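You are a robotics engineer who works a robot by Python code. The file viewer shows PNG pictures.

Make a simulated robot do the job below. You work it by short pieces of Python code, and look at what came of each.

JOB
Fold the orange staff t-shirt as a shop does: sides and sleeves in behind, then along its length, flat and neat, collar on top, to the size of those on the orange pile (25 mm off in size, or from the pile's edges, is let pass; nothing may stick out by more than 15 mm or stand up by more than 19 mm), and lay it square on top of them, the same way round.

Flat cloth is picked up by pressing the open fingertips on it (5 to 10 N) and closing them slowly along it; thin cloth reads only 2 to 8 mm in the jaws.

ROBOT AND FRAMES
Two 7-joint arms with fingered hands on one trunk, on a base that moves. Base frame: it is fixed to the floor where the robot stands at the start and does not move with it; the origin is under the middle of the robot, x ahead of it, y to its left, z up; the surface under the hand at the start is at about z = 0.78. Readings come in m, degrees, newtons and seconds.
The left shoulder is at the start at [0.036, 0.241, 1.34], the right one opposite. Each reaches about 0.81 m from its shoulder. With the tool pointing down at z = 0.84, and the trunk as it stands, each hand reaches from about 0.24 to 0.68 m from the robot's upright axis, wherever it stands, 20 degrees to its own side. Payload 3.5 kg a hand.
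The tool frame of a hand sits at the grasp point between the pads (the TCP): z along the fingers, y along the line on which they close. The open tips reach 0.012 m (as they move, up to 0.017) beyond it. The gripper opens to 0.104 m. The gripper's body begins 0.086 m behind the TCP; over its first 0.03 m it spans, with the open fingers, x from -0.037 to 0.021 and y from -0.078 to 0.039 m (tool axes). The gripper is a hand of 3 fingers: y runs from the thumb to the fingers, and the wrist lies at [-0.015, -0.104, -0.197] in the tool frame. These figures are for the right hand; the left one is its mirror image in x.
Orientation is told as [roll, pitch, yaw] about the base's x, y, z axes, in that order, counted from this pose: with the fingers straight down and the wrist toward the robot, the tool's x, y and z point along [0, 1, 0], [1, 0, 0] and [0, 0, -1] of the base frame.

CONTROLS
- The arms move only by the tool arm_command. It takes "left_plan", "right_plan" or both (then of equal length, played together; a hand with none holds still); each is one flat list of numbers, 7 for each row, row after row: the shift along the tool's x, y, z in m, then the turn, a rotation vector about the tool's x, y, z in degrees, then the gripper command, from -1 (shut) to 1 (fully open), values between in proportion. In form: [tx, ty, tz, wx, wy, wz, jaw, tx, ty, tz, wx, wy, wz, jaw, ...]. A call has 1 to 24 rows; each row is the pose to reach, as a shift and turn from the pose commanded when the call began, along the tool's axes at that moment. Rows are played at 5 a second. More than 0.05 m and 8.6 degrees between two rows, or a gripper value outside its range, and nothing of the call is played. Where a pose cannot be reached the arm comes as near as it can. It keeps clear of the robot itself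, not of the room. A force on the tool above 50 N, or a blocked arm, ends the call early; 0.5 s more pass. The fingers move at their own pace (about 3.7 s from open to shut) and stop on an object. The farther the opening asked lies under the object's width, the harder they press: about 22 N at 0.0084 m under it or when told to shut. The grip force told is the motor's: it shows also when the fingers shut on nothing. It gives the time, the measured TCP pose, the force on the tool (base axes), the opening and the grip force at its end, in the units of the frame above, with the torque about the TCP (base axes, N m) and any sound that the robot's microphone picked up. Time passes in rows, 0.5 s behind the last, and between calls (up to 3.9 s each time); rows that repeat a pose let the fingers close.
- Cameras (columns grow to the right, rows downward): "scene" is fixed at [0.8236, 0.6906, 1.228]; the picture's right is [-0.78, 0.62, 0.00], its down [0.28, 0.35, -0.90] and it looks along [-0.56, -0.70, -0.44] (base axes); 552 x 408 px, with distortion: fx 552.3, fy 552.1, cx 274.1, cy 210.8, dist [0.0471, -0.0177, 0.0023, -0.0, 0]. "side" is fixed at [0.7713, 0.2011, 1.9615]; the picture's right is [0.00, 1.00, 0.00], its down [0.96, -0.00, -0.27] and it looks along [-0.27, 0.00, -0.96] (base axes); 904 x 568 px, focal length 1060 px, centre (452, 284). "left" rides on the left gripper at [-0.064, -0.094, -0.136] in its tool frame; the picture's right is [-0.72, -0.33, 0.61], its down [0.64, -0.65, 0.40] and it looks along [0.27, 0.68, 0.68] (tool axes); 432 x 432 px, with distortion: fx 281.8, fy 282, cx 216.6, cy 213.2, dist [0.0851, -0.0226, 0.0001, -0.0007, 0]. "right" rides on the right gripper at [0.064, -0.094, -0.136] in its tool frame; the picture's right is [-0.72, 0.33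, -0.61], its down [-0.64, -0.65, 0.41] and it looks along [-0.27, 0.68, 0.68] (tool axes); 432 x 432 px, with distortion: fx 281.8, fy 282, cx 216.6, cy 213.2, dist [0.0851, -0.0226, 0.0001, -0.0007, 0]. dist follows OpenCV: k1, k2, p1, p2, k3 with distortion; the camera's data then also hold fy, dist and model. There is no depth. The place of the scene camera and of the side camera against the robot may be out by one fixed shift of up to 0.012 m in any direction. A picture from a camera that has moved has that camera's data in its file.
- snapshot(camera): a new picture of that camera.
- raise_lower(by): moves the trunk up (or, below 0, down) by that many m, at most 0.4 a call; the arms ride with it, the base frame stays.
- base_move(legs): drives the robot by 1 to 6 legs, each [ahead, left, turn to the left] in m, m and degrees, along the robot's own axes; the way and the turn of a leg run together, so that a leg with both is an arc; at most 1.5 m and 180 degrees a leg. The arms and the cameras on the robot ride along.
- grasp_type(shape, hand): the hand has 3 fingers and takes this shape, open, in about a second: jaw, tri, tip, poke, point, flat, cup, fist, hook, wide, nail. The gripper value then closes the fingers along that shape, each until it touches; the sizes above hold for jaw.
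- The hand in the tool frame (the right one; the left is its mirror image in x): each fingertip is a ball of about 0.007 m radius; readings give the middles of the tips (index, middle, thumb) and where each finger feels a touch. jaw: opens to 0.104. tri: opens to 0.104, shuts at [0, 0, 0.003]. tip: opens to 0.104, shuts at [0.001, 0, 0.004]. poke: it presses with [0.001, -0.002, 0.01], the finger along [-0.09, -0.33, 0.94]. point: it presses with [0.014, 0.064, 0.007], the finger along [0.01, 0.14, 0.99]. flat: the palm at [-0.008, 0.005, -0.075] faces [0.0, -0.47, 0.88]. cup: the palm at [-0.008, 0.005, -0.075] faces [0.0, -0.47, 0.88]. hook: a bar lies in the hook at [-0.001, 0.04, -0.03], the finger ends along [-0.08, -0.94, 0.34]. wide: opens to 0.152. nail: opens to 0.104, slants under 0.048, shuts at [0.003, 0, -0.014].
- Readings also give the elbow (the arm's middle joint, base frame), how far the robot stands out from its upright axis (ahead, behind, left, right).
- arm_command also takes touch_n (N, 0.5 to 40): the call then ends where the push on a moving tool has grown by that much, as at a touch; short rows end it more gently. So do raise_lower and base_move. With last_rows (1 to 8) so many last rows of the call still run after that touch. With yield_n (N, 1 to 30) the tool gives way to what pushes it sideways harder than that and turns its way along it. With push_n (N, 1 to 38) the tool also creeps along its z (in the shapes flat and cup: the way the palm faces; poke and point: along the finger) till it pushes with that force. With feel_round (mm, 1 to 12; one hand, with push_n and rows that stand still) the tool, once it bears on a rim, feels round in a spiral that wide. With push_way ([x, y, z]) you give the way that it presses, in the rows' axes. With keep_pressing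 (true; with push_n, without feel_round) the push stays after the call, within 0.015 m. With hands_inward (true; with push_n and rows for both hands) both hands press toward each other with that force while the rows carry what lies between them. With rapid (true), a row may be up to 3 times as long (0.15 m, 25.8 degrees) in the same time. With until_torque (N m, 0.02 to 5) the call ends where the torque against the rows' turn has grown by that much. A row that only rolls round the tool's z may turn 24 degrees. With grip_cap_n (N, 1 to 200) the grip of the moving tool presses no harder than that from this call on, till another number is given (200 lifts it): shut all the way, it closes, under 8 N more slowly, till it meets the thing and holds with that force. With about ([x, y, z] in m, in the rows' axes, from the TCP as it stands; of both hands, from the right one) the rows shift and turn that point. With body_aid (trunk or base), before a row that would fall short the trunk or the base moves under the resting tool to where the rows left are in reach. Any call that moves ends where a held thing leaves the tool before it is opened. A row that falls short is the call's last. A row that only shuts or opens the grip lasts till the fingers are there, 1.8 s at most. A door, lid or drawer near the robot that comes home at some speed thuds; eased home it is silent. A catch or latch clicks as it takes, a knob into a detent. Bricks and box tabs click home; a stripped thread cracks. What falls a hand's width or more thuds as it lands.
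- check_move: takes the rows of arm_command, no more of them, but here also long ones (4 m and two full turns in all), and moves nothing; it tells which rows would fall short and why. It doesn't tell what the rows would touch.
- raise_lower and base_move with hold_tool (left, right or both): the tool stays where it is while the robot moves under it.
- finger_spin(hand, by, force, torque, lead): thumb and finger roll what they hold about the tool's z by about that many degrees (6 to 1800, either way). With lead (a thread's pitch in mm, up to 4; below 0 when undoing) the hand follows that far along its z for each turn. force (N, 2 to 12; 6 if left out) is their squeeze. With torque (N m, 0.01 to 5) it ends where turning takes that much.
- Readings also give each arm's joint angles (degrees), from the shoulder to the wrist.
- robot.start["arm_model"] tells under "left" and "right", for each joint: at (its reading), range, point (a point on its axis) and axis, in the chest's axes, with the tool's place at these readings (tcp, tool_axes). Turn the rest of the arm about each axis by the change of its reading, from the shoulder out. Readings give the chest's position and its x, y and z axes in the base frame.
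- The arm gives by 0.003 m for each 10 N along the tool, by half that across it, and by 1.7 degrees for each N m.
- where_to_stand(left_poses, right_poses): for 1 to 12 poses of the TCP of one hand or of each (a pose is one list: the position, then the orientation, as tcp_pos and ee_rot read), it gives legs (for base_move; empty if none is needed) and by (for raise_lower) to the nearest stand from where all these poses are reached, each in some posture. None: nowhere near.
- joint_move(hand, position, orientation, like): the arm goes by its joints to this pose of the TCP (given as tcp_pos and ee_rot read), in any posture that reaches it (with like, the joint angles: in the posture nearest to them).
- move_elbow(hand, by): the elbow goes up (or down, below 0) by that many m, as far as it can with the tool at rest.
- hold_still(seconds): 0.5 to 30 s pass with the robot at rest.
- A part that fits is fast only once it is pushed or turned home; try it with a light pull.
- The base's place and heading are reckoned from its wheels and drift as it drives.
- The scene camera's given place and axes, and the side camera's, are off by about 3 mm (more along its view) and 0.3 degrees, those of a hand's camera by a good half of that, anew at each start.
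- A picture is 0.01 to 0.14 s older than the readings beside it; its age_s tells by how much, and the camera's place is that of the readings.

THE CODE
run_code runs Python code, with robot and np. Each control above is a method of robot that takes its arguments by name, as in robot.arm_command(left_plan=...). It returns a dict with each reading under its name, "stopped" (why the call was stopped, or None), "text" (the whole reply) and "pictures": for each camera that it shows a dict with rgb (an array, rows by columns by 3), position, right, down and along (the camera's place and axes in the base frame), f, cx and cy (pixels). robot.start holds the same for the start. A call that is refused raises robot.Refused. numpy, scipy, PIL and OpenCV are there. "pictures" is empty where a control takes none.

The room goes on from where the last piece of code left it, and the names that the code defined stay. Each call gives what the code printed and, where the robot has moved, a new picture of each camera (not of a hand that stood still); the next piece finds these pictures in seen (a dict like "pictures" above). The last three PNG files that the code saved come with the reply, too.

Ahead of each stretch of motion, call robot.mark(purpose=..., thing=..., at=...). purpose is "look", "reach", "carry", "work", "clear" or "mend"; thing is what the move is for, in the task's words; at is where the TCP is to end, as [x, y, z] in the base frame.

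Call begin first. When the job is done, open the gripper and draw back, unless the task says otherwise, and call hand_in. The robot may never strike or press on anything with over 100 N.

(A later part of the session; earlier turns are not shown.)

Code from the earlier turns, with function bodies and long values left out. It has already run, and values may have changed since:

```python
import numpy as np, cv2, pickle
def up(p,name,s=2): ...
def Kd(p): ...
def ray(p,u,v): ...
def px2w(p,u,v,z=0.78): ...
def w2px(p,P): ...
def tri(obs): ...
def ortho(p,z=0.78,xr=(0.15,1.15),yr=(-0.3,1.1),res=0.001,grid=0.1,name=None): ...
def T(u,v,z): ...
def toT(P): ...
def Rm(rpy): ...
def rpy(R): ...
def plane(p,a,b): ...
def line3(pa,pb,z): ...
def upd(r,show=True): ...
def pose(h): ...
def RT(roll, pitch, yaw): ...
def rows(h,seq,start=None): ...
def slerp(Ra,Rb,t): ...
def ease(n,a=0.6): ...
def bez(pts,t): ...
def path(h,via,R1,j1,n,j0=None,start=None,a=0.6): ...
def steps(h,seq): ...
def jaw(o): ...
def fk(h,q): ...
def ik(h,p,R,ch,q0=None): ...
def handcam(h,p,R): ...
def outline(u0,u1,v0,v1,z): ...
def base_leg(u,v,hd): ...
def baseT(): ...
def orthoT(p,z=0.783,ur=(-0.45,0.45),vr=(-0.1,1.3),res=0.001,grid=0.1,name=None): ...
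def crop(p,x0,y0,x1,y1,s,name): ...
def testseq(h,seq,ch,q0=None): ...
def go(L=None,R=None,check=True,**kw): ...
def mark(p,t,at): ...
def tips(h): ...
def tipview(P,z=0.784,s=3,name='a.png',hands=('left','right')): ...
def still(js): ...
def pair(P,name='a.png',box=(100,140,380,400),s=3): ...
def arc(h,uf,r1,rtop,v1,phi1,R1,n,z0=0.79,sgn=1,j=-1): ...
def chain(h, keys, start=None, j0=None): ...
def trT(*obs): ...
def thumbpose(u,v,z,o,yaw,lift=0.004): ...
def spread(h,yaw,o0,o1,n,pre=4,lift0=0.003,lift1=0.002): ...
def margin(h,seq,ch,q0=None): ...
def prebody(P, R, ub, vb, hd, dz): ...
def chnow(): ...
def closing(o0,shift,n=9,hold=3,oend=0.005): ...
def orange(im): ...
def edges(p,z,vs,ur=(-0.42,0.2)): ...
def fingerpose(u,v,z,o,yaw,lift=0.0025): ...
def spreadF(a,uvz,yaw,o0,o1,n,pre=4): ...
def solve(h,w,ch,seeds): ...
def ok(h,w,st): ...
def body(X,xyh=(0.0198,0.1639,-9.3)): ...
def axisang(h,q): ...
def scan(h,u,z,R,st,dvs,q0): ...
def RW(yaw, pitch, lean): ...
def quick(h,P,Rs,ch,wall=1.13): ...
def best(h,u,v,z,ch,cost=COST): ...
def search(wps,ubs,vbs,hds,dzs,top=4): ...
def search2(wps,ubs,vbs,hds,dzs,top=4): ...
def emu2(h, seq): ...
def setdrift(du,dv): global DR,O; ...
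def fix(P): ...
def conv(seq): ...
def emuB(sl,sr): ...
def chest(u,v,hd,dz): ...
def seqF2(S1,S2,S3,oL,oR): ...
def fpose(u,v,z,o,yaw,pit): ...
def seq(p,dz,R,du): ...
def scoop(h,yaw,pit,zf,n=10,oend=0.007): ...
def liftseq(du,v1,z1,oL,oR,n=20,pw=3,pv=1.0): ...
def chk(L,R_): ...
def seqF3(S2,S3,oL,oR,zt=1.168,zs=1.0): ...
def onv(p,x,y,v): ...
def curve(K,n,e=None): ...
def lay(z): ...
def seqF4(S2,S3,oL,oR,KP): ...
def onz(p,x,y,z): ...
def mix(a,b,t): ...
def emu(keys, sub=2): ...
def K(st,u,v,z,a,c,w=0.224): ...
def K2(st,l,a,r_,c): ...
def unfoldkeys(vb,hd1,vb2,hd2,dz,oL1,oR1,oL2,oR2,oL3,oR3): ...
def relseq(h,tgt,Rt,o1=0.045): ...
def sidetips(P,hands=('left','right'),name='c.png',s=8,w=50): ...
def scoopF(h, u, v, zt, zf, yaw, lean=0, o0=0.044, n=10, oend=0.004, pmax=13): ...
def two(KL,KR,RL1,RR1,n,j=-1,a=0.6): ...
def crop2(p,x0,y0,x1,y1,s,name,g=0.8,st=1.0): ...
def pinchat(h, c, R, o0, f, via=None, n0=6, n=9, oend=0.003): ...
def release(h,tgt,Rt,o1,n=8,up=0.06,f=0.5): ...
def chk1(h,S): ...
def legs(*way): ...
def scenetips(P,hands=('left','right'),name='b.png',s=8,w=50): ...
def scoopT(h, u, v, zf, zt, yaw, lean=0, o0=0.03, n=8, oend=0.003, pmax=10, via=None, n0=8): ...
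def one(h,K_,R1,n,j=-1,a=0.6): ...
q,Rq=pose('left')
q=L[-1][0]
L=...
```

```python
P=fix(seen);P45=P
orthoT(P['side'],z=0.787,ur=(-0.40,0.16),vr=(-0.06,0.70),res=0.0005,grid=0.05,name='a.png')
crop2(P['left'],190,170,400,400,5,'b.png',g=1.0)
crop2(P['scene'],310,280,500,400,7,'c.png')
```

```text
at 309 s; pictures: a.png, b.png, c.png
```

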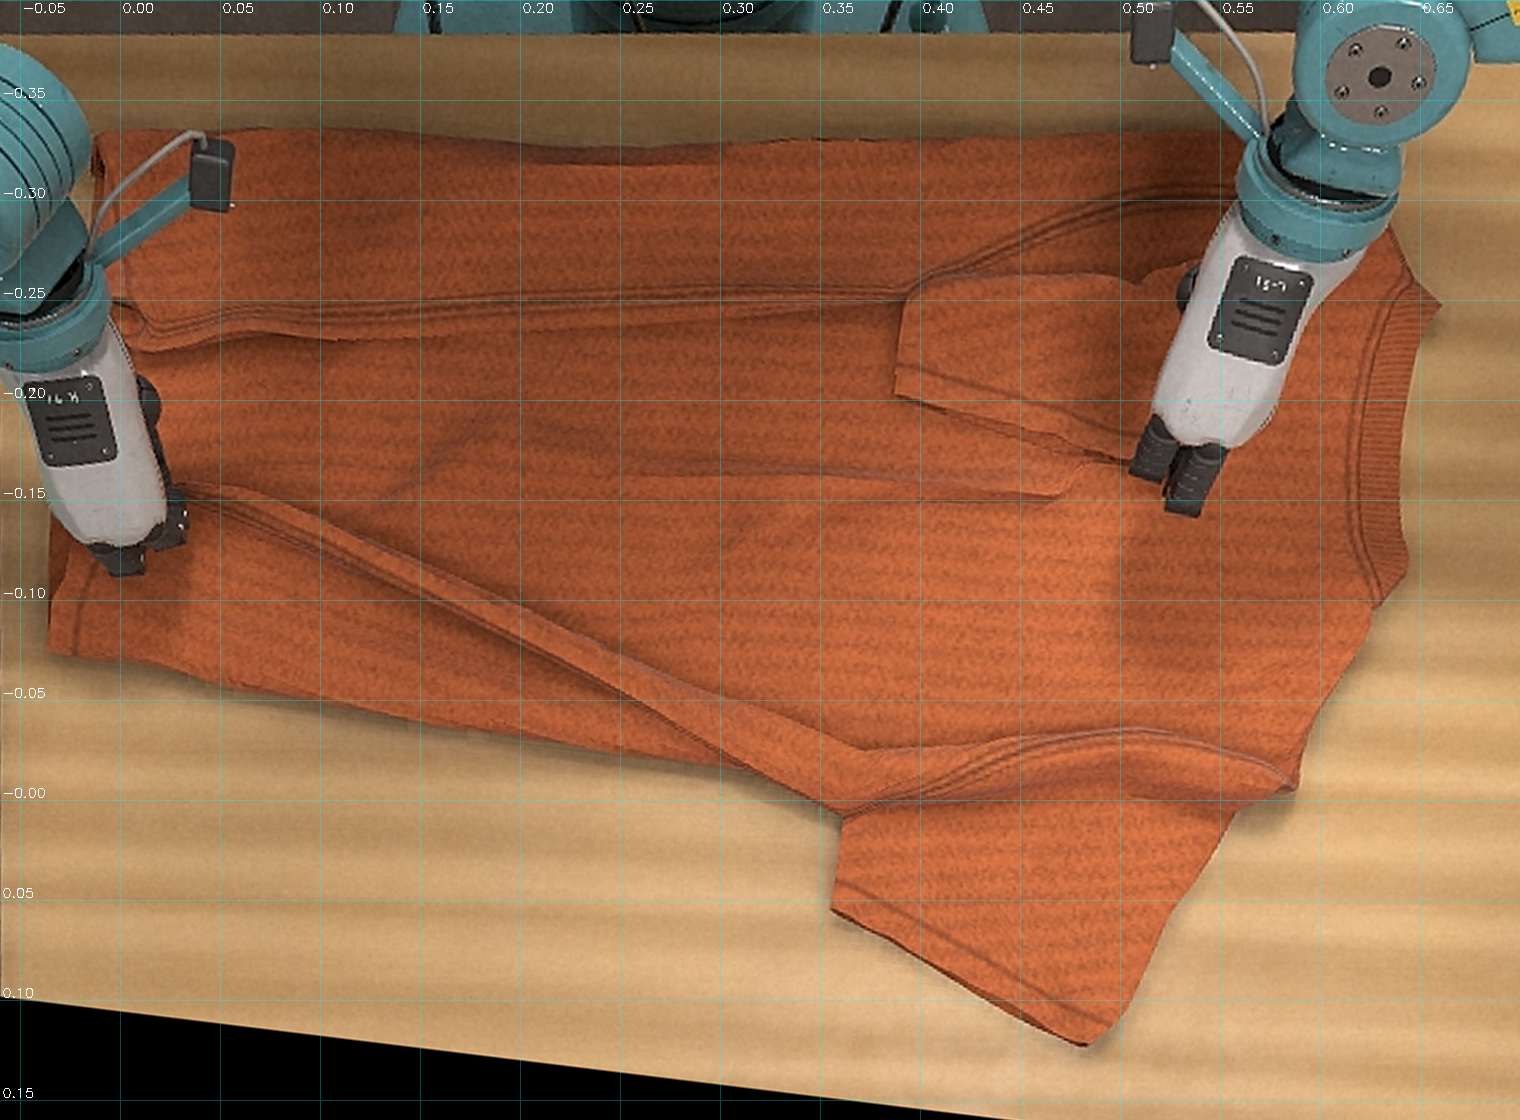

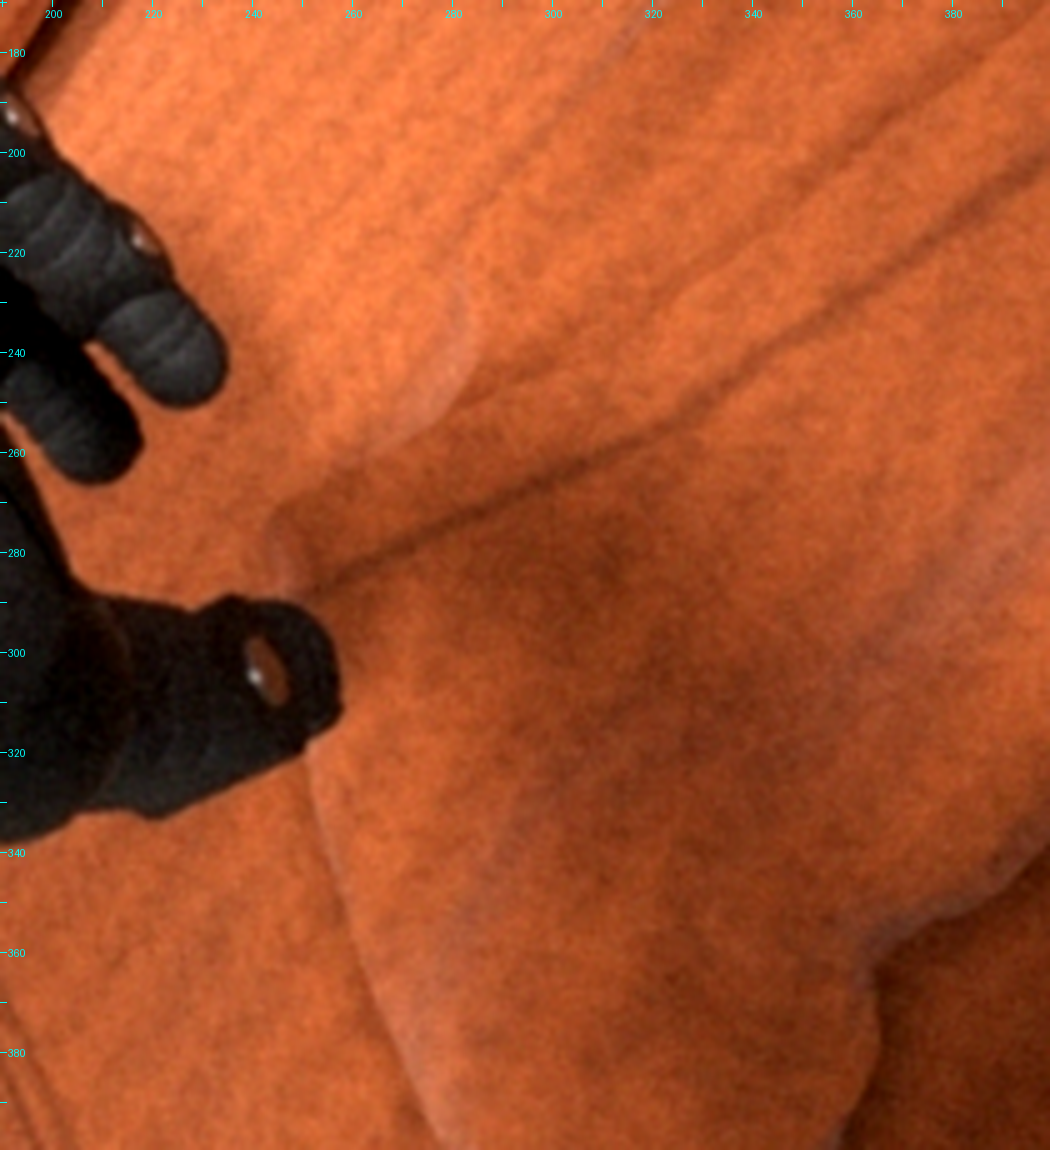

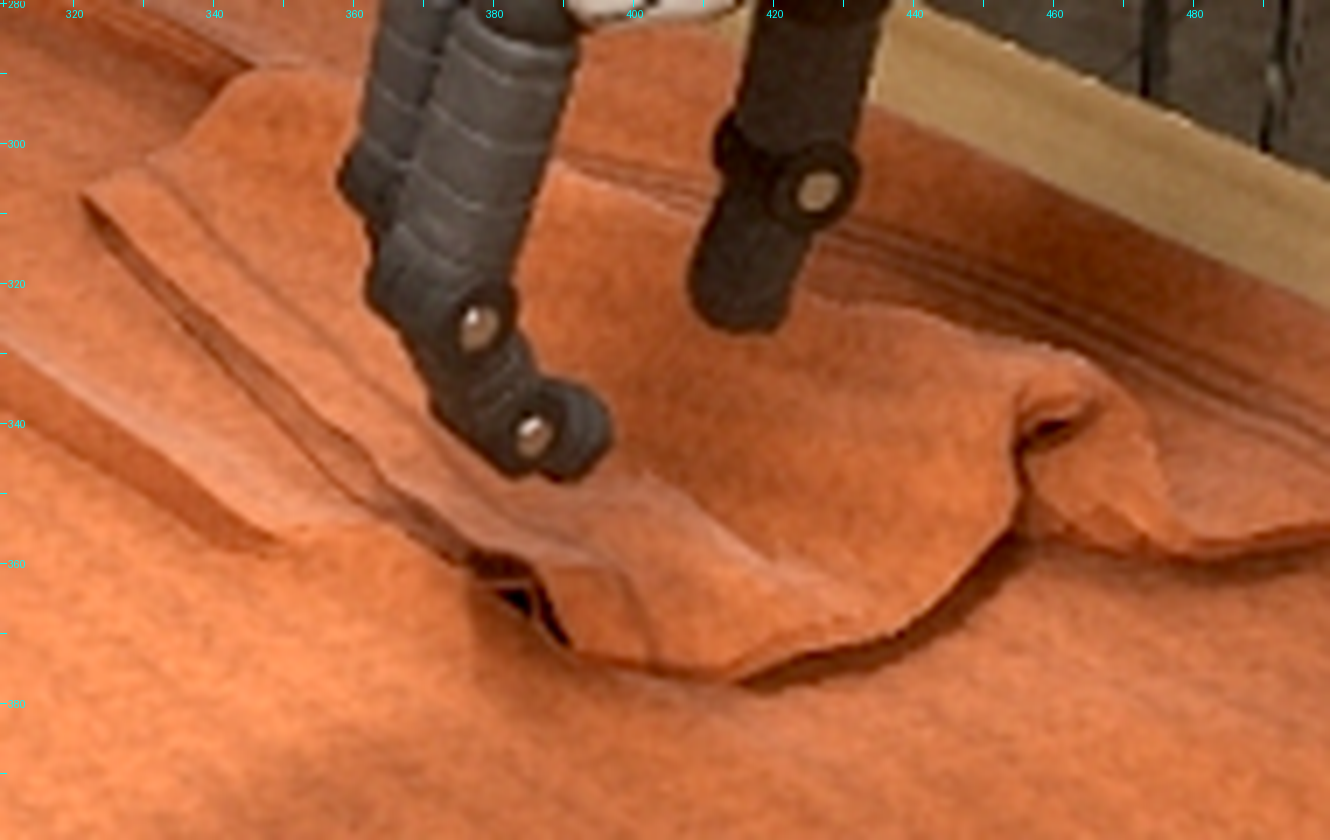

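```python
print('corner',trT((P['scene'],392,373),(P['left'],243,274)))
print('stitch end',trT((P['scene'],403,374),(P['left'],249,289)))
for px in ((260,262),(282,251),(310,237)):print(px,[onz(P['left'],*px,z) for z in (0.787,0.795)])
print(onz(P['scene'],384,361,0.795))
print('neck',onz(P['side'],728,190,0.783),onz(P['side'],712,178,0.783),onz(P['side'],726,318,0.783))
```

```text
corner (array([-0.159,  0.523,  0.795]), array([0.002, 0.002]))
stitch end (array([-0.17 ,  0.529,  0.791]), array([0.003, 0.003]))
(260, 262) [array([-0.159,  0.506,  0.787]), array([-0.163,  0.505,  0.795])]
(282, 251) [array([-0.168,  0.488,  0.787]), array([-0.172,  0.487,  0.795])]
(310, 237) [array([-0.179,  0.466,  0.787]), array([-0.183,  0.467,  0.795])]
[-0.17   0.508  0.795]
neck [-0.249  0.662  0.783] [-0.266  0.646  0.783] [-0.096  0.63   0.783]
at 309 s; pictures: none, as the robot has not moved
```

```python
L=scoopF('left',-0.192,0.516,0.7922,0.7912,-19,0,o0=0.029,n=8,oend=0.003,pmax=6)
q,Rq,_=L[-1]
L+=[(T(*p),Rq,-1) for p,t in curve(np.array([toT(q),(-0.187,0.513,0.82),(-0.20,0.511,0.86)]),5)]
print(len(L),steps('left',L))
mark('mend','orange staff t-shirt: near cuff',L[-1][0])
r=go(L,None)
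```

```text
21 (np.float64(0.018), np.float64(1.1))
t 314.3 stopped None
  left T [-0.199  0.511  0.86 ] rot [-0.4, -0.4, -12.3] F [-0.5, 0.5, -0.6] open 0.0062 gf 22.1
  right T [-0.154  0.017  0.802] rot [-0.1, 7.5, 11.9] F [0.1, 0.4, -0.1] open 0.005 gf 22.1
at 314 s; pictures: scene, left, side
```

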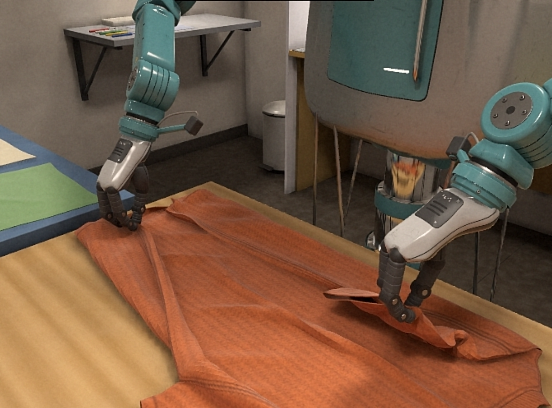

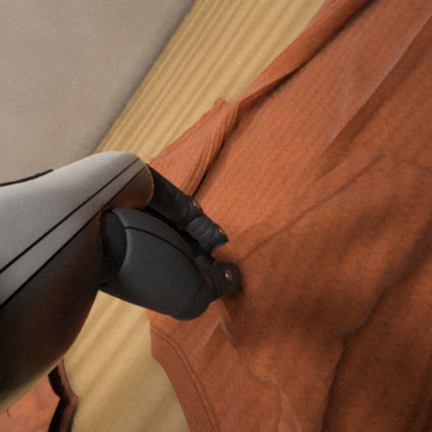

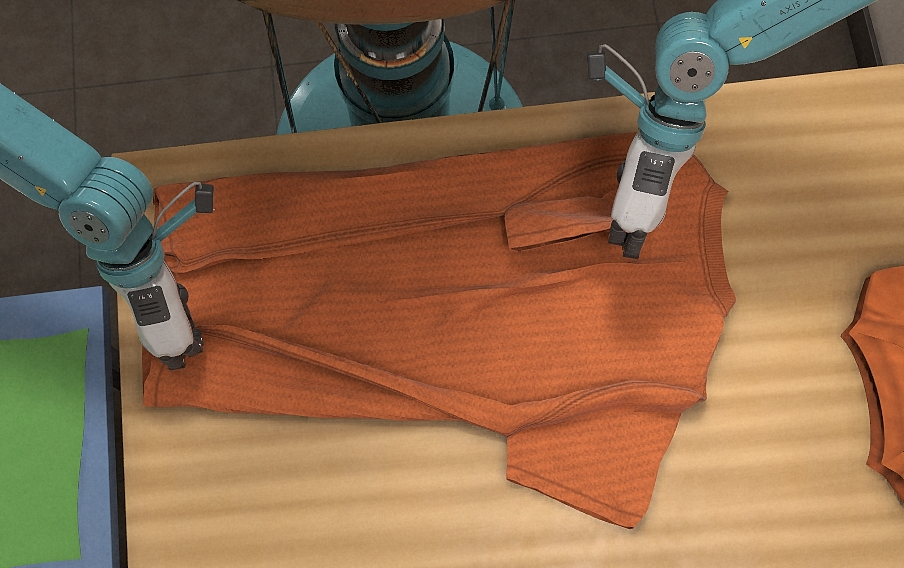

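```python
L1=one('left',[(-0.225,0.505,0.93),(-0.243,0.498,0.988)],RW(-26,0,0),7)
KK=np.array([(-0.243,0.498,0.988),(-0.181,0.495,0.944),(-0.130,0.494,0.882),(-0.107,0.493,0.829),(-0.098,0.493,0.801)])
L=L1+[(T(*q),slerp(L1[-1][1],RW(-33,-8,0),t),-1) for q,t in curve(KK,16)]
print(len(L),steps('left',L))
mark('mend','orange staff t-shirt: fold the near sleeve in again',L[-1][0])
r=go(L,None)
```

```text
23 (np.float64(0.026), np.float64(1.3))
CHECK: left hand would fall short: row 5, 6, 7, 8, 9, 10 (row 5: joint 4 at its end (1 is at the shoulder); short by 0.016 m and 1.0 degrees; another posture of the arm reaches the last pose; with body_aid the robot looks for a place from which the rows are in reach)
left fingertips at the last pose, as now bent (base frame): [[0.496, 0.37, 0.799], [0.5, 0.385, 0.799], [0.485, 0.381, 0.801]]
Traceback (most recent call last):
  File "code151", line 6, in <module>
    r=go(L,None)
  File "code12", line 9, in go
    print('CHECK:',t);raise RuntimeError('not in reach')
                      ^^^^^^^^^^^^^^^^^^^^^^^^^^^^^^^^^^
RuntimeError: not in reach
at 314 s; pictures: scene, side
```

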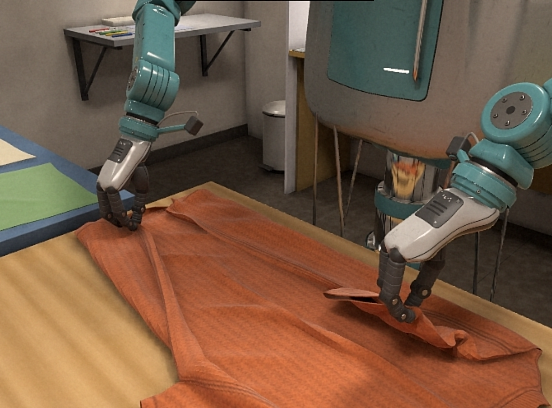

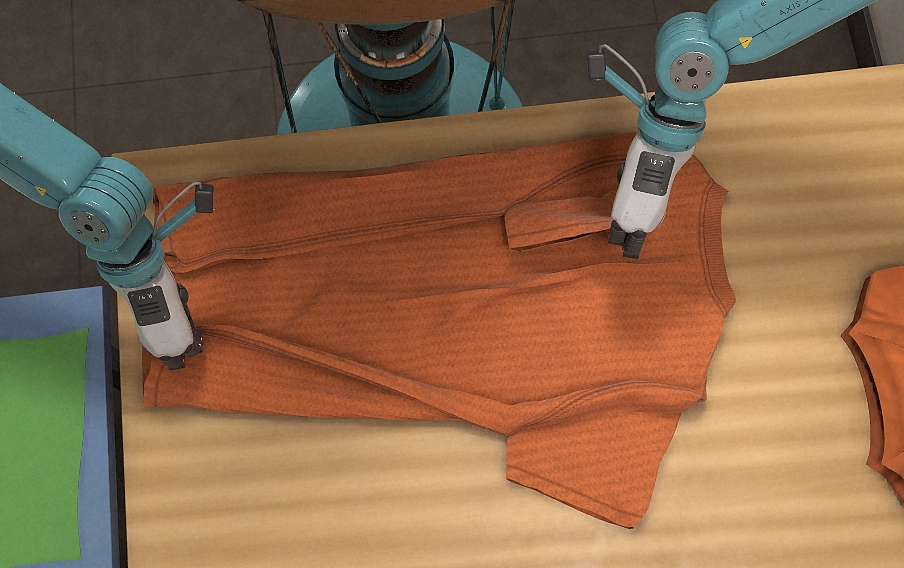

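```python
for top,pit in (((-0.225,0.498,0.982),18),((-0.212,0.498,0.975),18),((-0.2,0.498,0.968),22)):
    L1=one('left',[((top[0]-0.2)/2,0.505,0.925),top],RW(-26,pit,0),7)
    KK=np.array([top,(-0.172,0.495,0.937),(-0.130,0.494,0.882),(-0.107,0.493,0.829),(-0.098,0.493,0.801)])
    L=L1+[(T(*q),slerp(L1[-1][1],RW(-33,-8,0),t),-1) for q,t in curve(KK,15)]
    t=chk1('left',L);print(top,steps('left',L),t)
    if t.startswith('every'):break
mark('mend','orange staff t-shirt: fold the near sleeve in again',L[-1][0])
r=go(L,None)
```

```text
(-0.225, 0.498, 0.982) (np.float64(0.024), np.float64(3.7)) every row is in reach
t 319.3 stopped None
  left T [-0.098  0.493  0.801] rot [0.2, -8.2, -25.9] F [-0.9, 0.2, 0.0] open 0.0062 gf 22.5
  right T [-0.154  0.017  0.802] rot [-0.1, 7.5, 11.9] F [0.4, 0.7, 0.0] open 0.005 gf 22.2
at 320 s; pictures: scene, left, side
```

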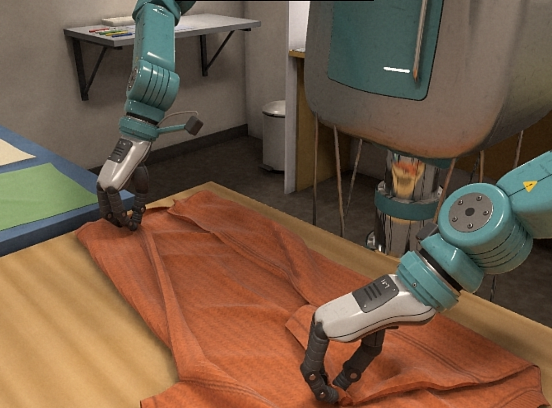

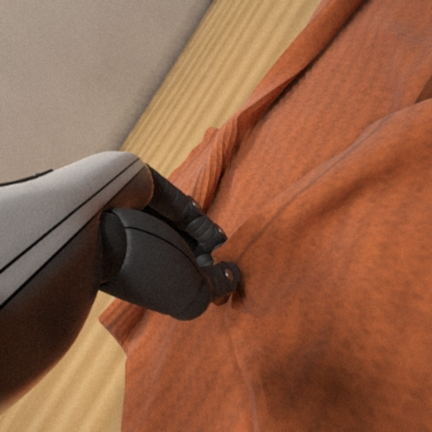

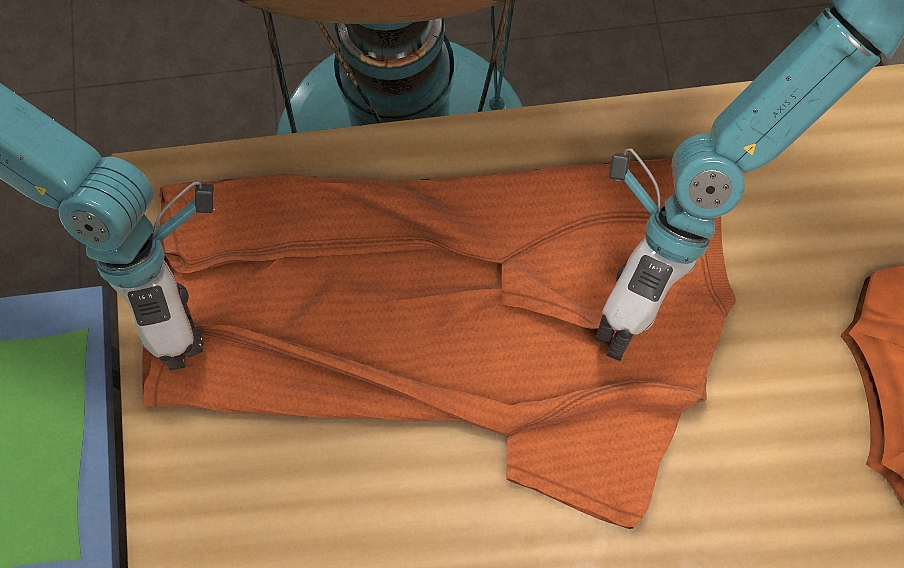

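```python
P=fix(seen);P46=P
orthoT(P['side'],z=0.787,ur=(-0.40,0.16),vr=(-0.06,0.70),res=0.0005,grid=0.05,name='a.png')
crop(P['scene'],130,180,552,408,3,'b.png')
print('near shoulder',onz(P['scene'],538,366,0.79))
```

```text
near shoulder [-0.292  0.632  0.79 ]
at 320 s; pictures: a.png, b.png
```

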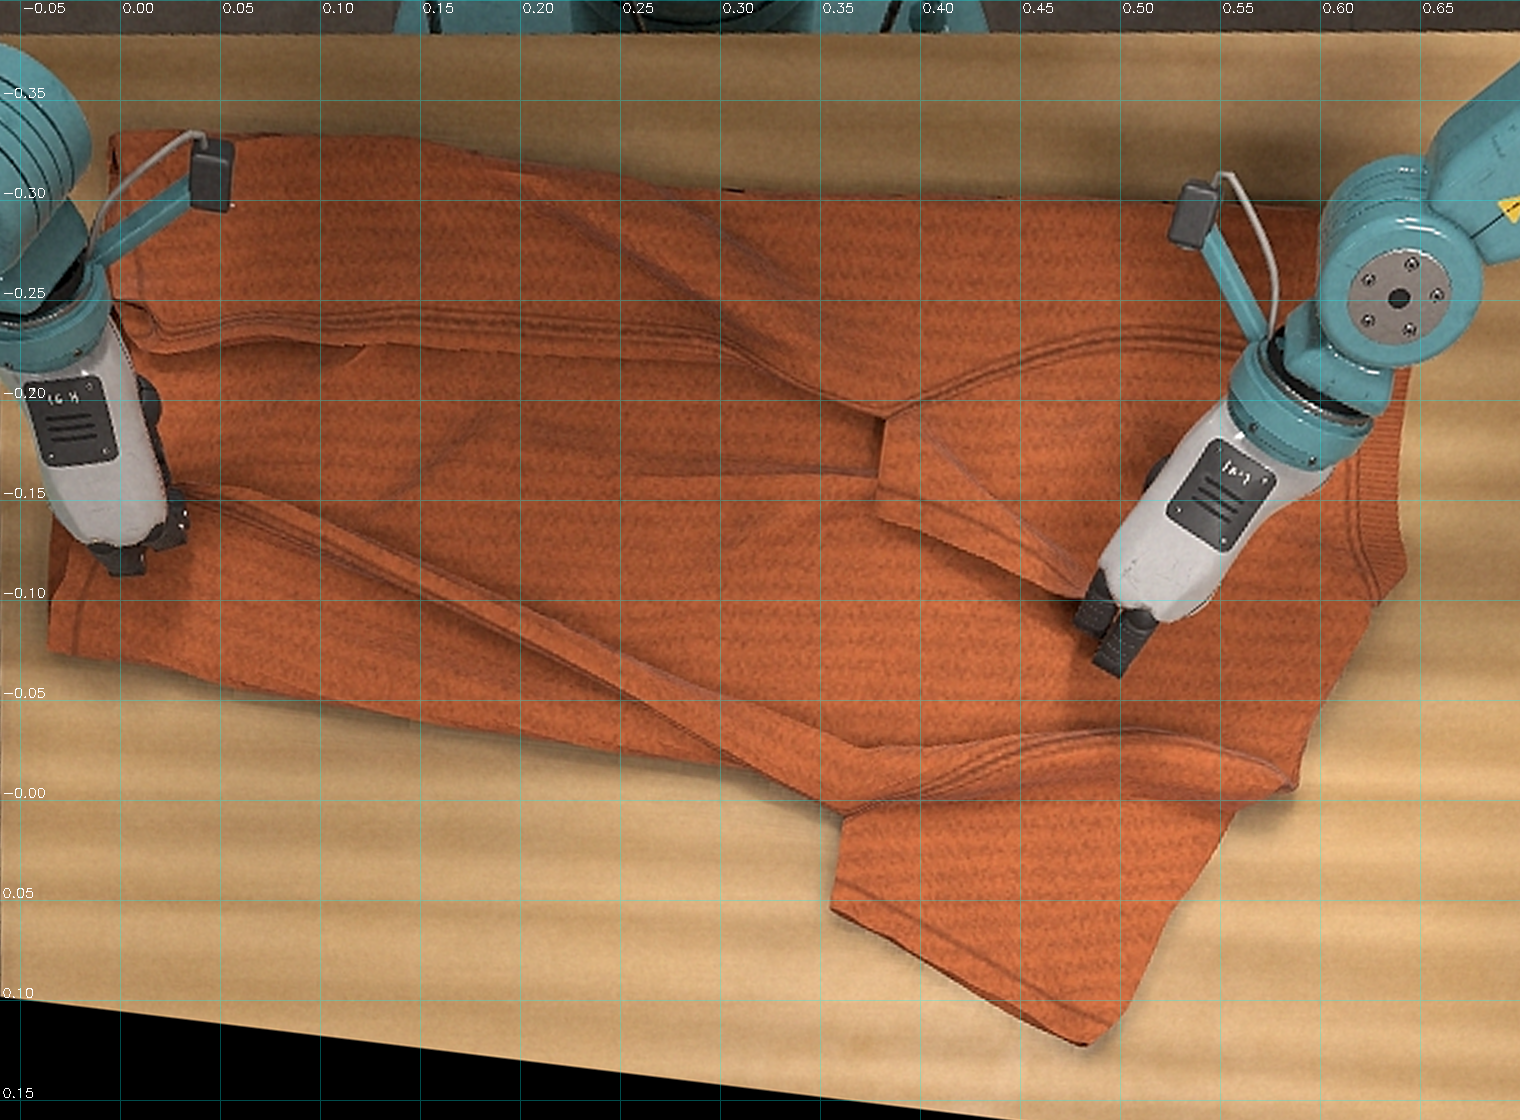

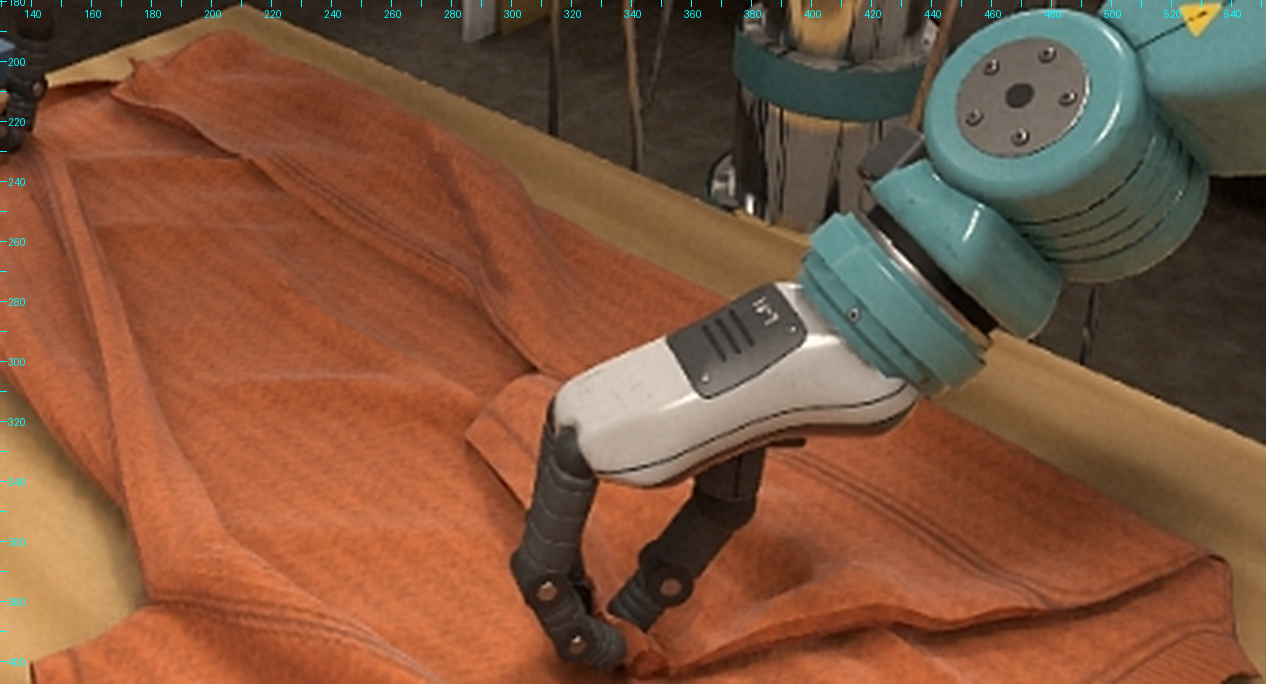

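```python
q,Rq=pose('left');L=[]
for k,o in enumerate((0.012,0.018,0.024)): L.append((q+Rq@np.array([0,0.45*(o-0.005),0])+np.array([0,0,-0.0005*k]),Rq,jaw(o)))
q=L[-1][0]
L+=path('left',[q+np.array([0,0,0.07]),T(0.04,0.48,0.87),T(0.106,0.471,0.84)],RW(-25,0,0),jaw(0.03),11,j0=jaw(0.026),start=(q,Rq))
t=chk1('left',L+[(T(0.11,0.469,0.7905),RW(-25,0,0),0)]);print(len(L),steps('left',L),t)
if t.startswith('every'):
    mark('mend','orange staff t-shirt: far cuff',L[-1][0])
    r=go(L,None)
```

```text
14 (np.float64(0.031), np.float64(1.4)) left hand would fall short: row 15 (row 15: the arm is stretched; short by 0.036 m and 0.0 degrees; the last pose is in reach with the trunk moved by -0.1 m; with body_aid the robot looks for a place from which the rows are in reach)
at 320 s; pictures: scene, side
```

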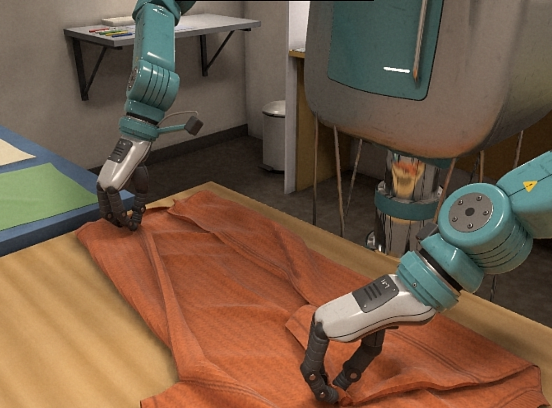

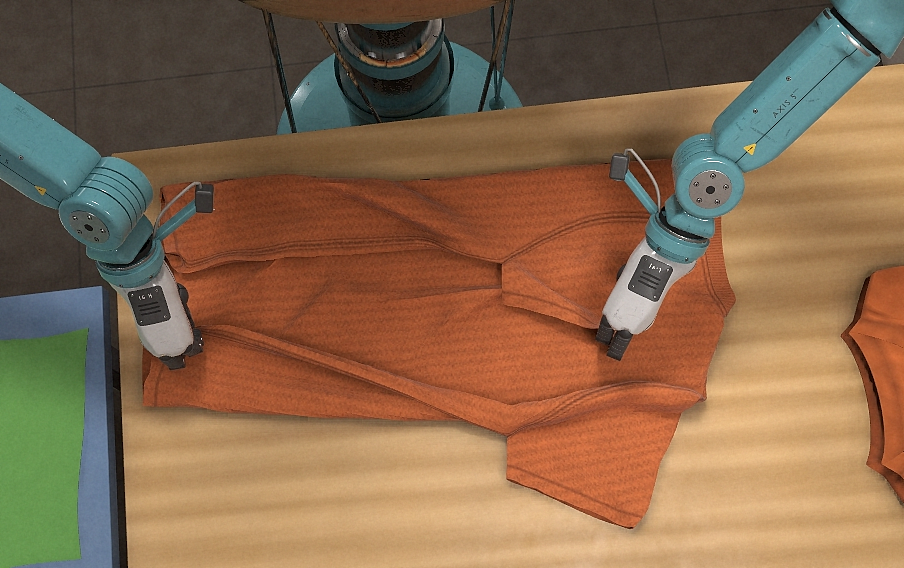

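```python
b,hd=baseT();Sn=(b[0],b[1],hd,-0.06);rh=((-0.154,0.017,0.802),(5,8,0))
k0=K2(Sn,(-0.098,0.493,0.801),(-33,-8,0),*rh)
for dz in (-0.11,-0.13):
  S=Sn[:3]+(dz,)
  for y0 in (-25,-12):
    keys=[k0,K2(Sn,(0.10,0.471,0.83-dz-0.06),(y0,0,0),*rh),K2(S,(0.10,0.471,0.83),(y0,0,0),*rh),K2(S,(0.11,0.469,0.7905),(y0,0,0),*rh),K2(S,(0.07,0.47,0.90),(-10,-5,0),*rh),K2(S,(-0.04,0.475,0.975),(0,5,0),*rh),K2(S,(-0.16,0.48,0.92),(15,12,0),*rh),K2(S,(-0.235,0.485,0.80),(25,8,0),*rh)]
    print(dz,y0,emu(keys,3)[:300])
```

```text
-0.11 -25 every row is in reach
-0.11 -12 every row is in reach
-0.13 -25 every row is in reach
-0.13 -12 every row is in reach
at 320 s; pictures: scene, side
```

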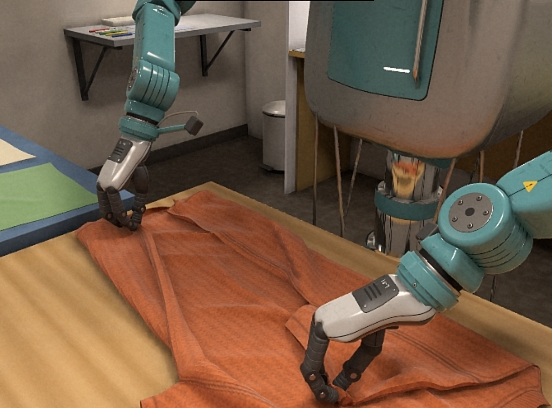

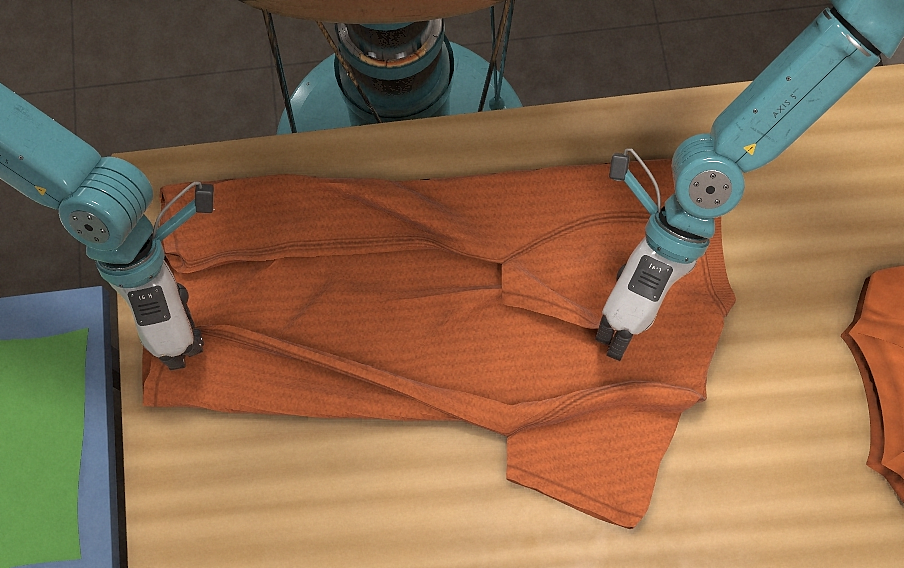

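```python
q,Rq=pose('left');L=[]
for k,o in enumerate((0.012,0.018,0.024)): L.append((q+Rq@np.array([0,0.45*(o-0.005),0])+np.array([0,0,-0.0005*k]),Rq,jaw(o)))
q=L[-1][0]
L+=path('left',[q+np.array([0,0,0.07]),T(0.03,0.48,0.89),T(0.10,0.473,0.885)],RW(-25,0,0),jaw(0.03),11,j0=jaw(0.026),start=(q,Rq))
mark('mend','orange staff t-shirt: far cuff',T(0.10,0.473,0.835))
r=go(L,None)
r=upd(robot.raise_lower(by=-0.05,hold_tool='right'))
```

```text
t 322.7 stopped None
  left T [0.099 0.473 0.884] rot [0.1, 0.3, -18.2] F [-0.2, 0.2, 0.3] open 0.0288 gf 0.0
  right T [-0.154  0.017  0.802] rot [-0.1, 7.5, 11.9] F [-0.7, -0.2, 0.1] open 0.005 gf 21.9
t 324.1 stopped None
  left T [0.099 0.474 0.835] rot [0.2, 0.2, -18.2] F [-0.2, 0.1, 0.1] open 0.0291 gf 0.1
  right T [-0.154  0.017  0.803] rot [-0.2, 7.5, 11.8] F [-0.6, 0.5, 0.4] open 0.005 gf 22.2
at 324 s; pictures: scene, left, side
```

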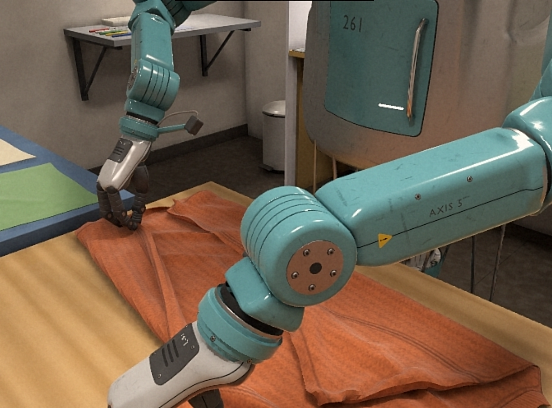

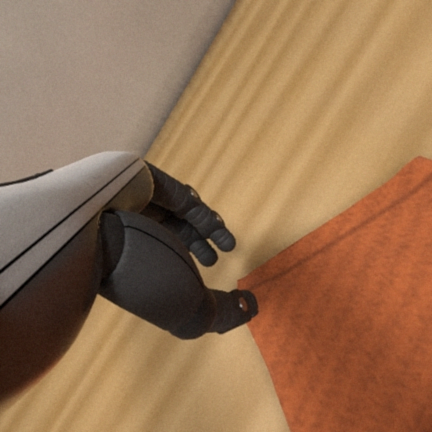

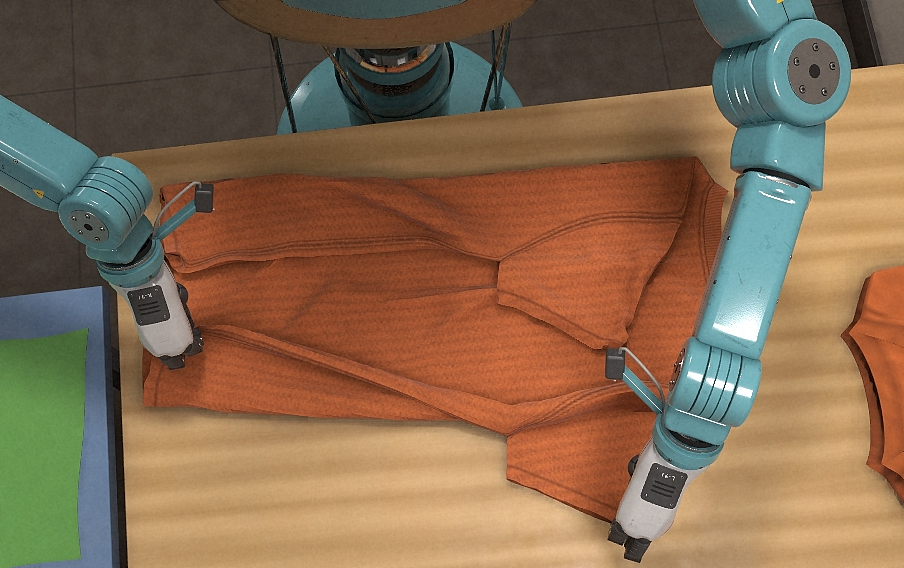

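```python
P=fix(seen);P47=P
c=onz(P['left'],238,280,0.784);e=onz(P['left'],290,246,0.784);print(c,e)
d=(e-c)[:2];d/=np.linalg.norm(d);nrm=np.array([-d[1],d[0]]);nrm*=np.sign(nrm[0]);yaw=np.degrees(np.arctan2(nrm[1],nrm[0]));print(d,nrm,yaw)
th=c[:2]+0.019*d-0.027*nrm;print(th)
assert abs(th[0]-0.089)<0.012 and abs(th[1]-0.48)<0.012
L=scoopF('left',th[0],th[1],0.7882,0.7869,yaw,0,o0=0.029,n=8,oend=0.003,pmax=4)
q,Rq,_=L[-1];qt=toT(q)
L+=[(T(*p),Rq,-1) for p,t in curve(np.array([qt,qt+[-0.002,0,0.025],qt+[-0.014,0,0.06]]),5)]
mark('mend','orange staff t-shirt: far cuff',L[-1][0])
r=go(L,None)
```

```text
[0.126 0.483 0.784] [0.101 0.44  0.784]
[-0.503 -0.865] [ 0.865 -0.503] -30.17352002964434
[0.093 0.48 ]
t 328.8 stopped None
  left T [0.087 0.475 0.851] rot [0.0, 0.2, -22.9] F [0.1, 0.0, -0.2] open 0.0028 gf 22.2
  right T [-0.154  0.017  0.802] rot [-0.1, 7.5, 11.9] F [-0.1, 0.6, 0.2] open 0.005 gf 21.4
at 329 s; pictures: scene, left, side
```

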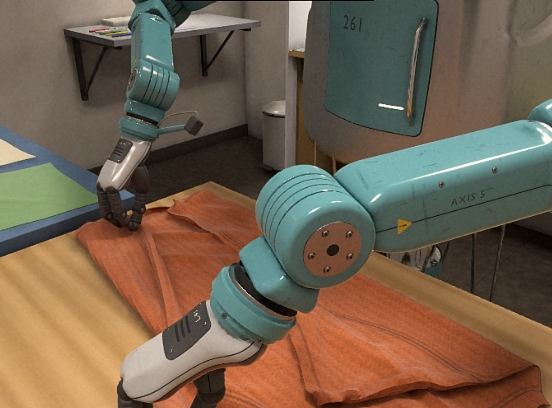

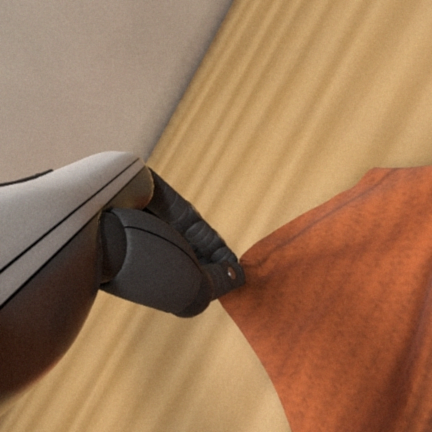

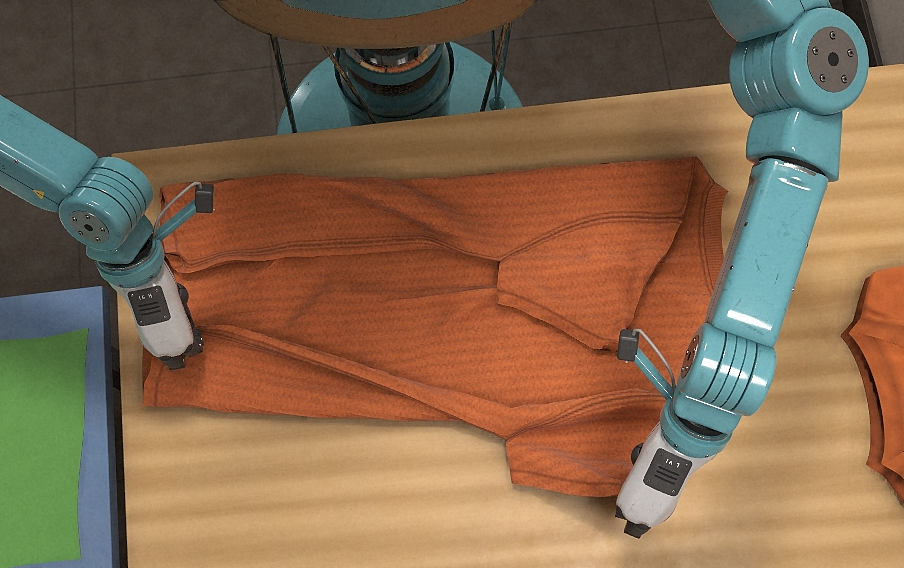

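```python
Rl0=pose('left')[1]
KK=np.array([toT(pose('left')[0]),(0.03,0.476,0.935),(-0.04,0.477,0.972),(-0.12,0.478,0.95),(-0.186,0.478,0.888),(-0.216,0.478,0.835),(-0.224,0.478,0.804)])
L=[(T(*q),slerp(Rl0,RW(25,8,0),t),-1) for q,t in curve(KK,22)]
R_=path('right',[T(-0.156,-0.006,0.80)],RW(5,8,0),-1,22)
print(steps('left',L))
mark('mend','orange staff t-shirt: fold the far sleeve in again',L[-1][0])
r=go(L,R_)
```

```text
(np.float64(0.028), np.float64(3.4))
t 334.6 stopped None
  left T [-0.224  0.479  0.804] rot [0.0, 8.2, 31.8] F [0.7, 0.8, 0.5] open 0.0015 gf 21.9
  right T [-0.156 -0.006  0.8  ] rot [0.0, 7.9, 11.9] F [0.0, 1.0, 0.7] open 0.005 gf 22.5
at 335 s; pictures: scene, right, left, side
```

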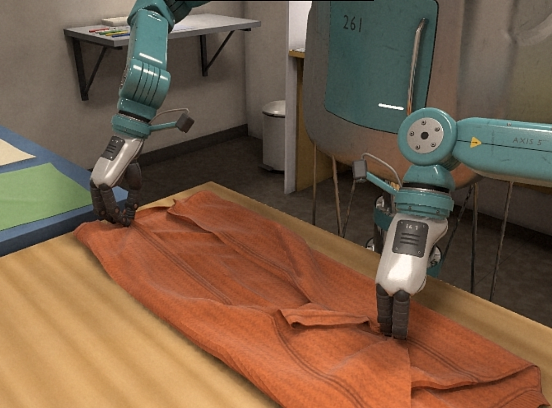

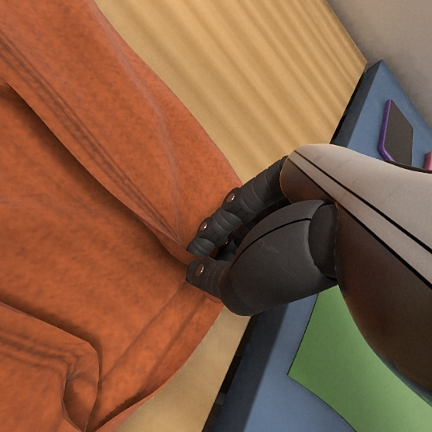

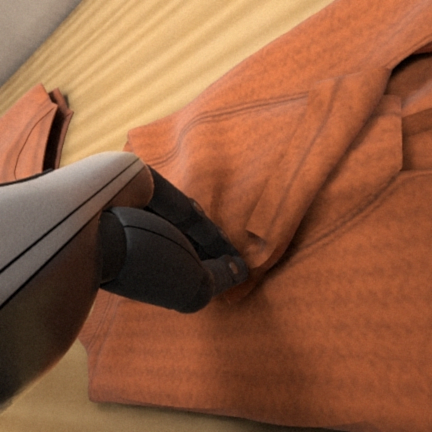

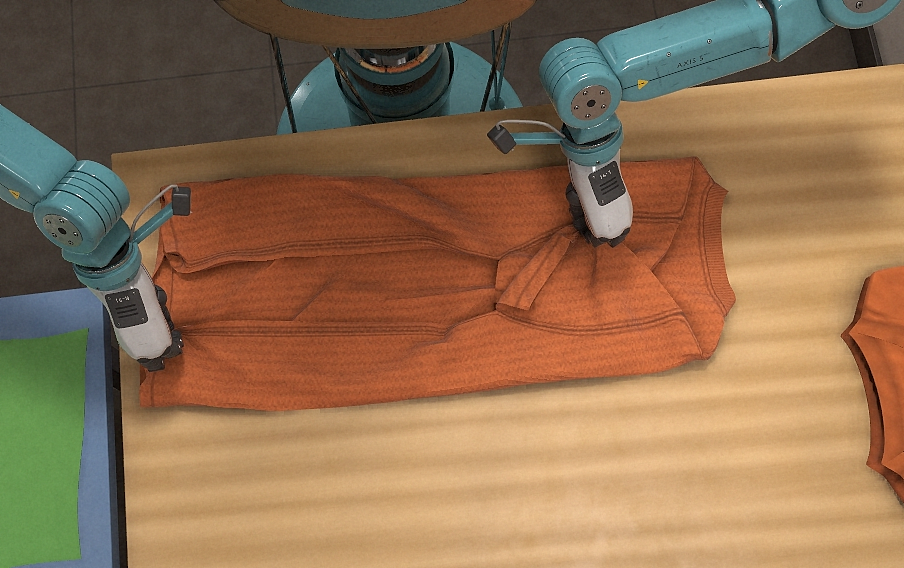

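```python
P=fix(seen);P48=P
orthoT(P['side'],z=0.787,ur=(-0.40,0.05),vr=(-0.06,0.70),res=0.0005,grid=0.05,name='a.png')
crop(P['scene'],230,250,552,408,4,'b.png')
crop2(P['left'],120,40,432,330,4,'c.png')
```

```text
at 335 s; pictures: a.png, b.png, c.png
```

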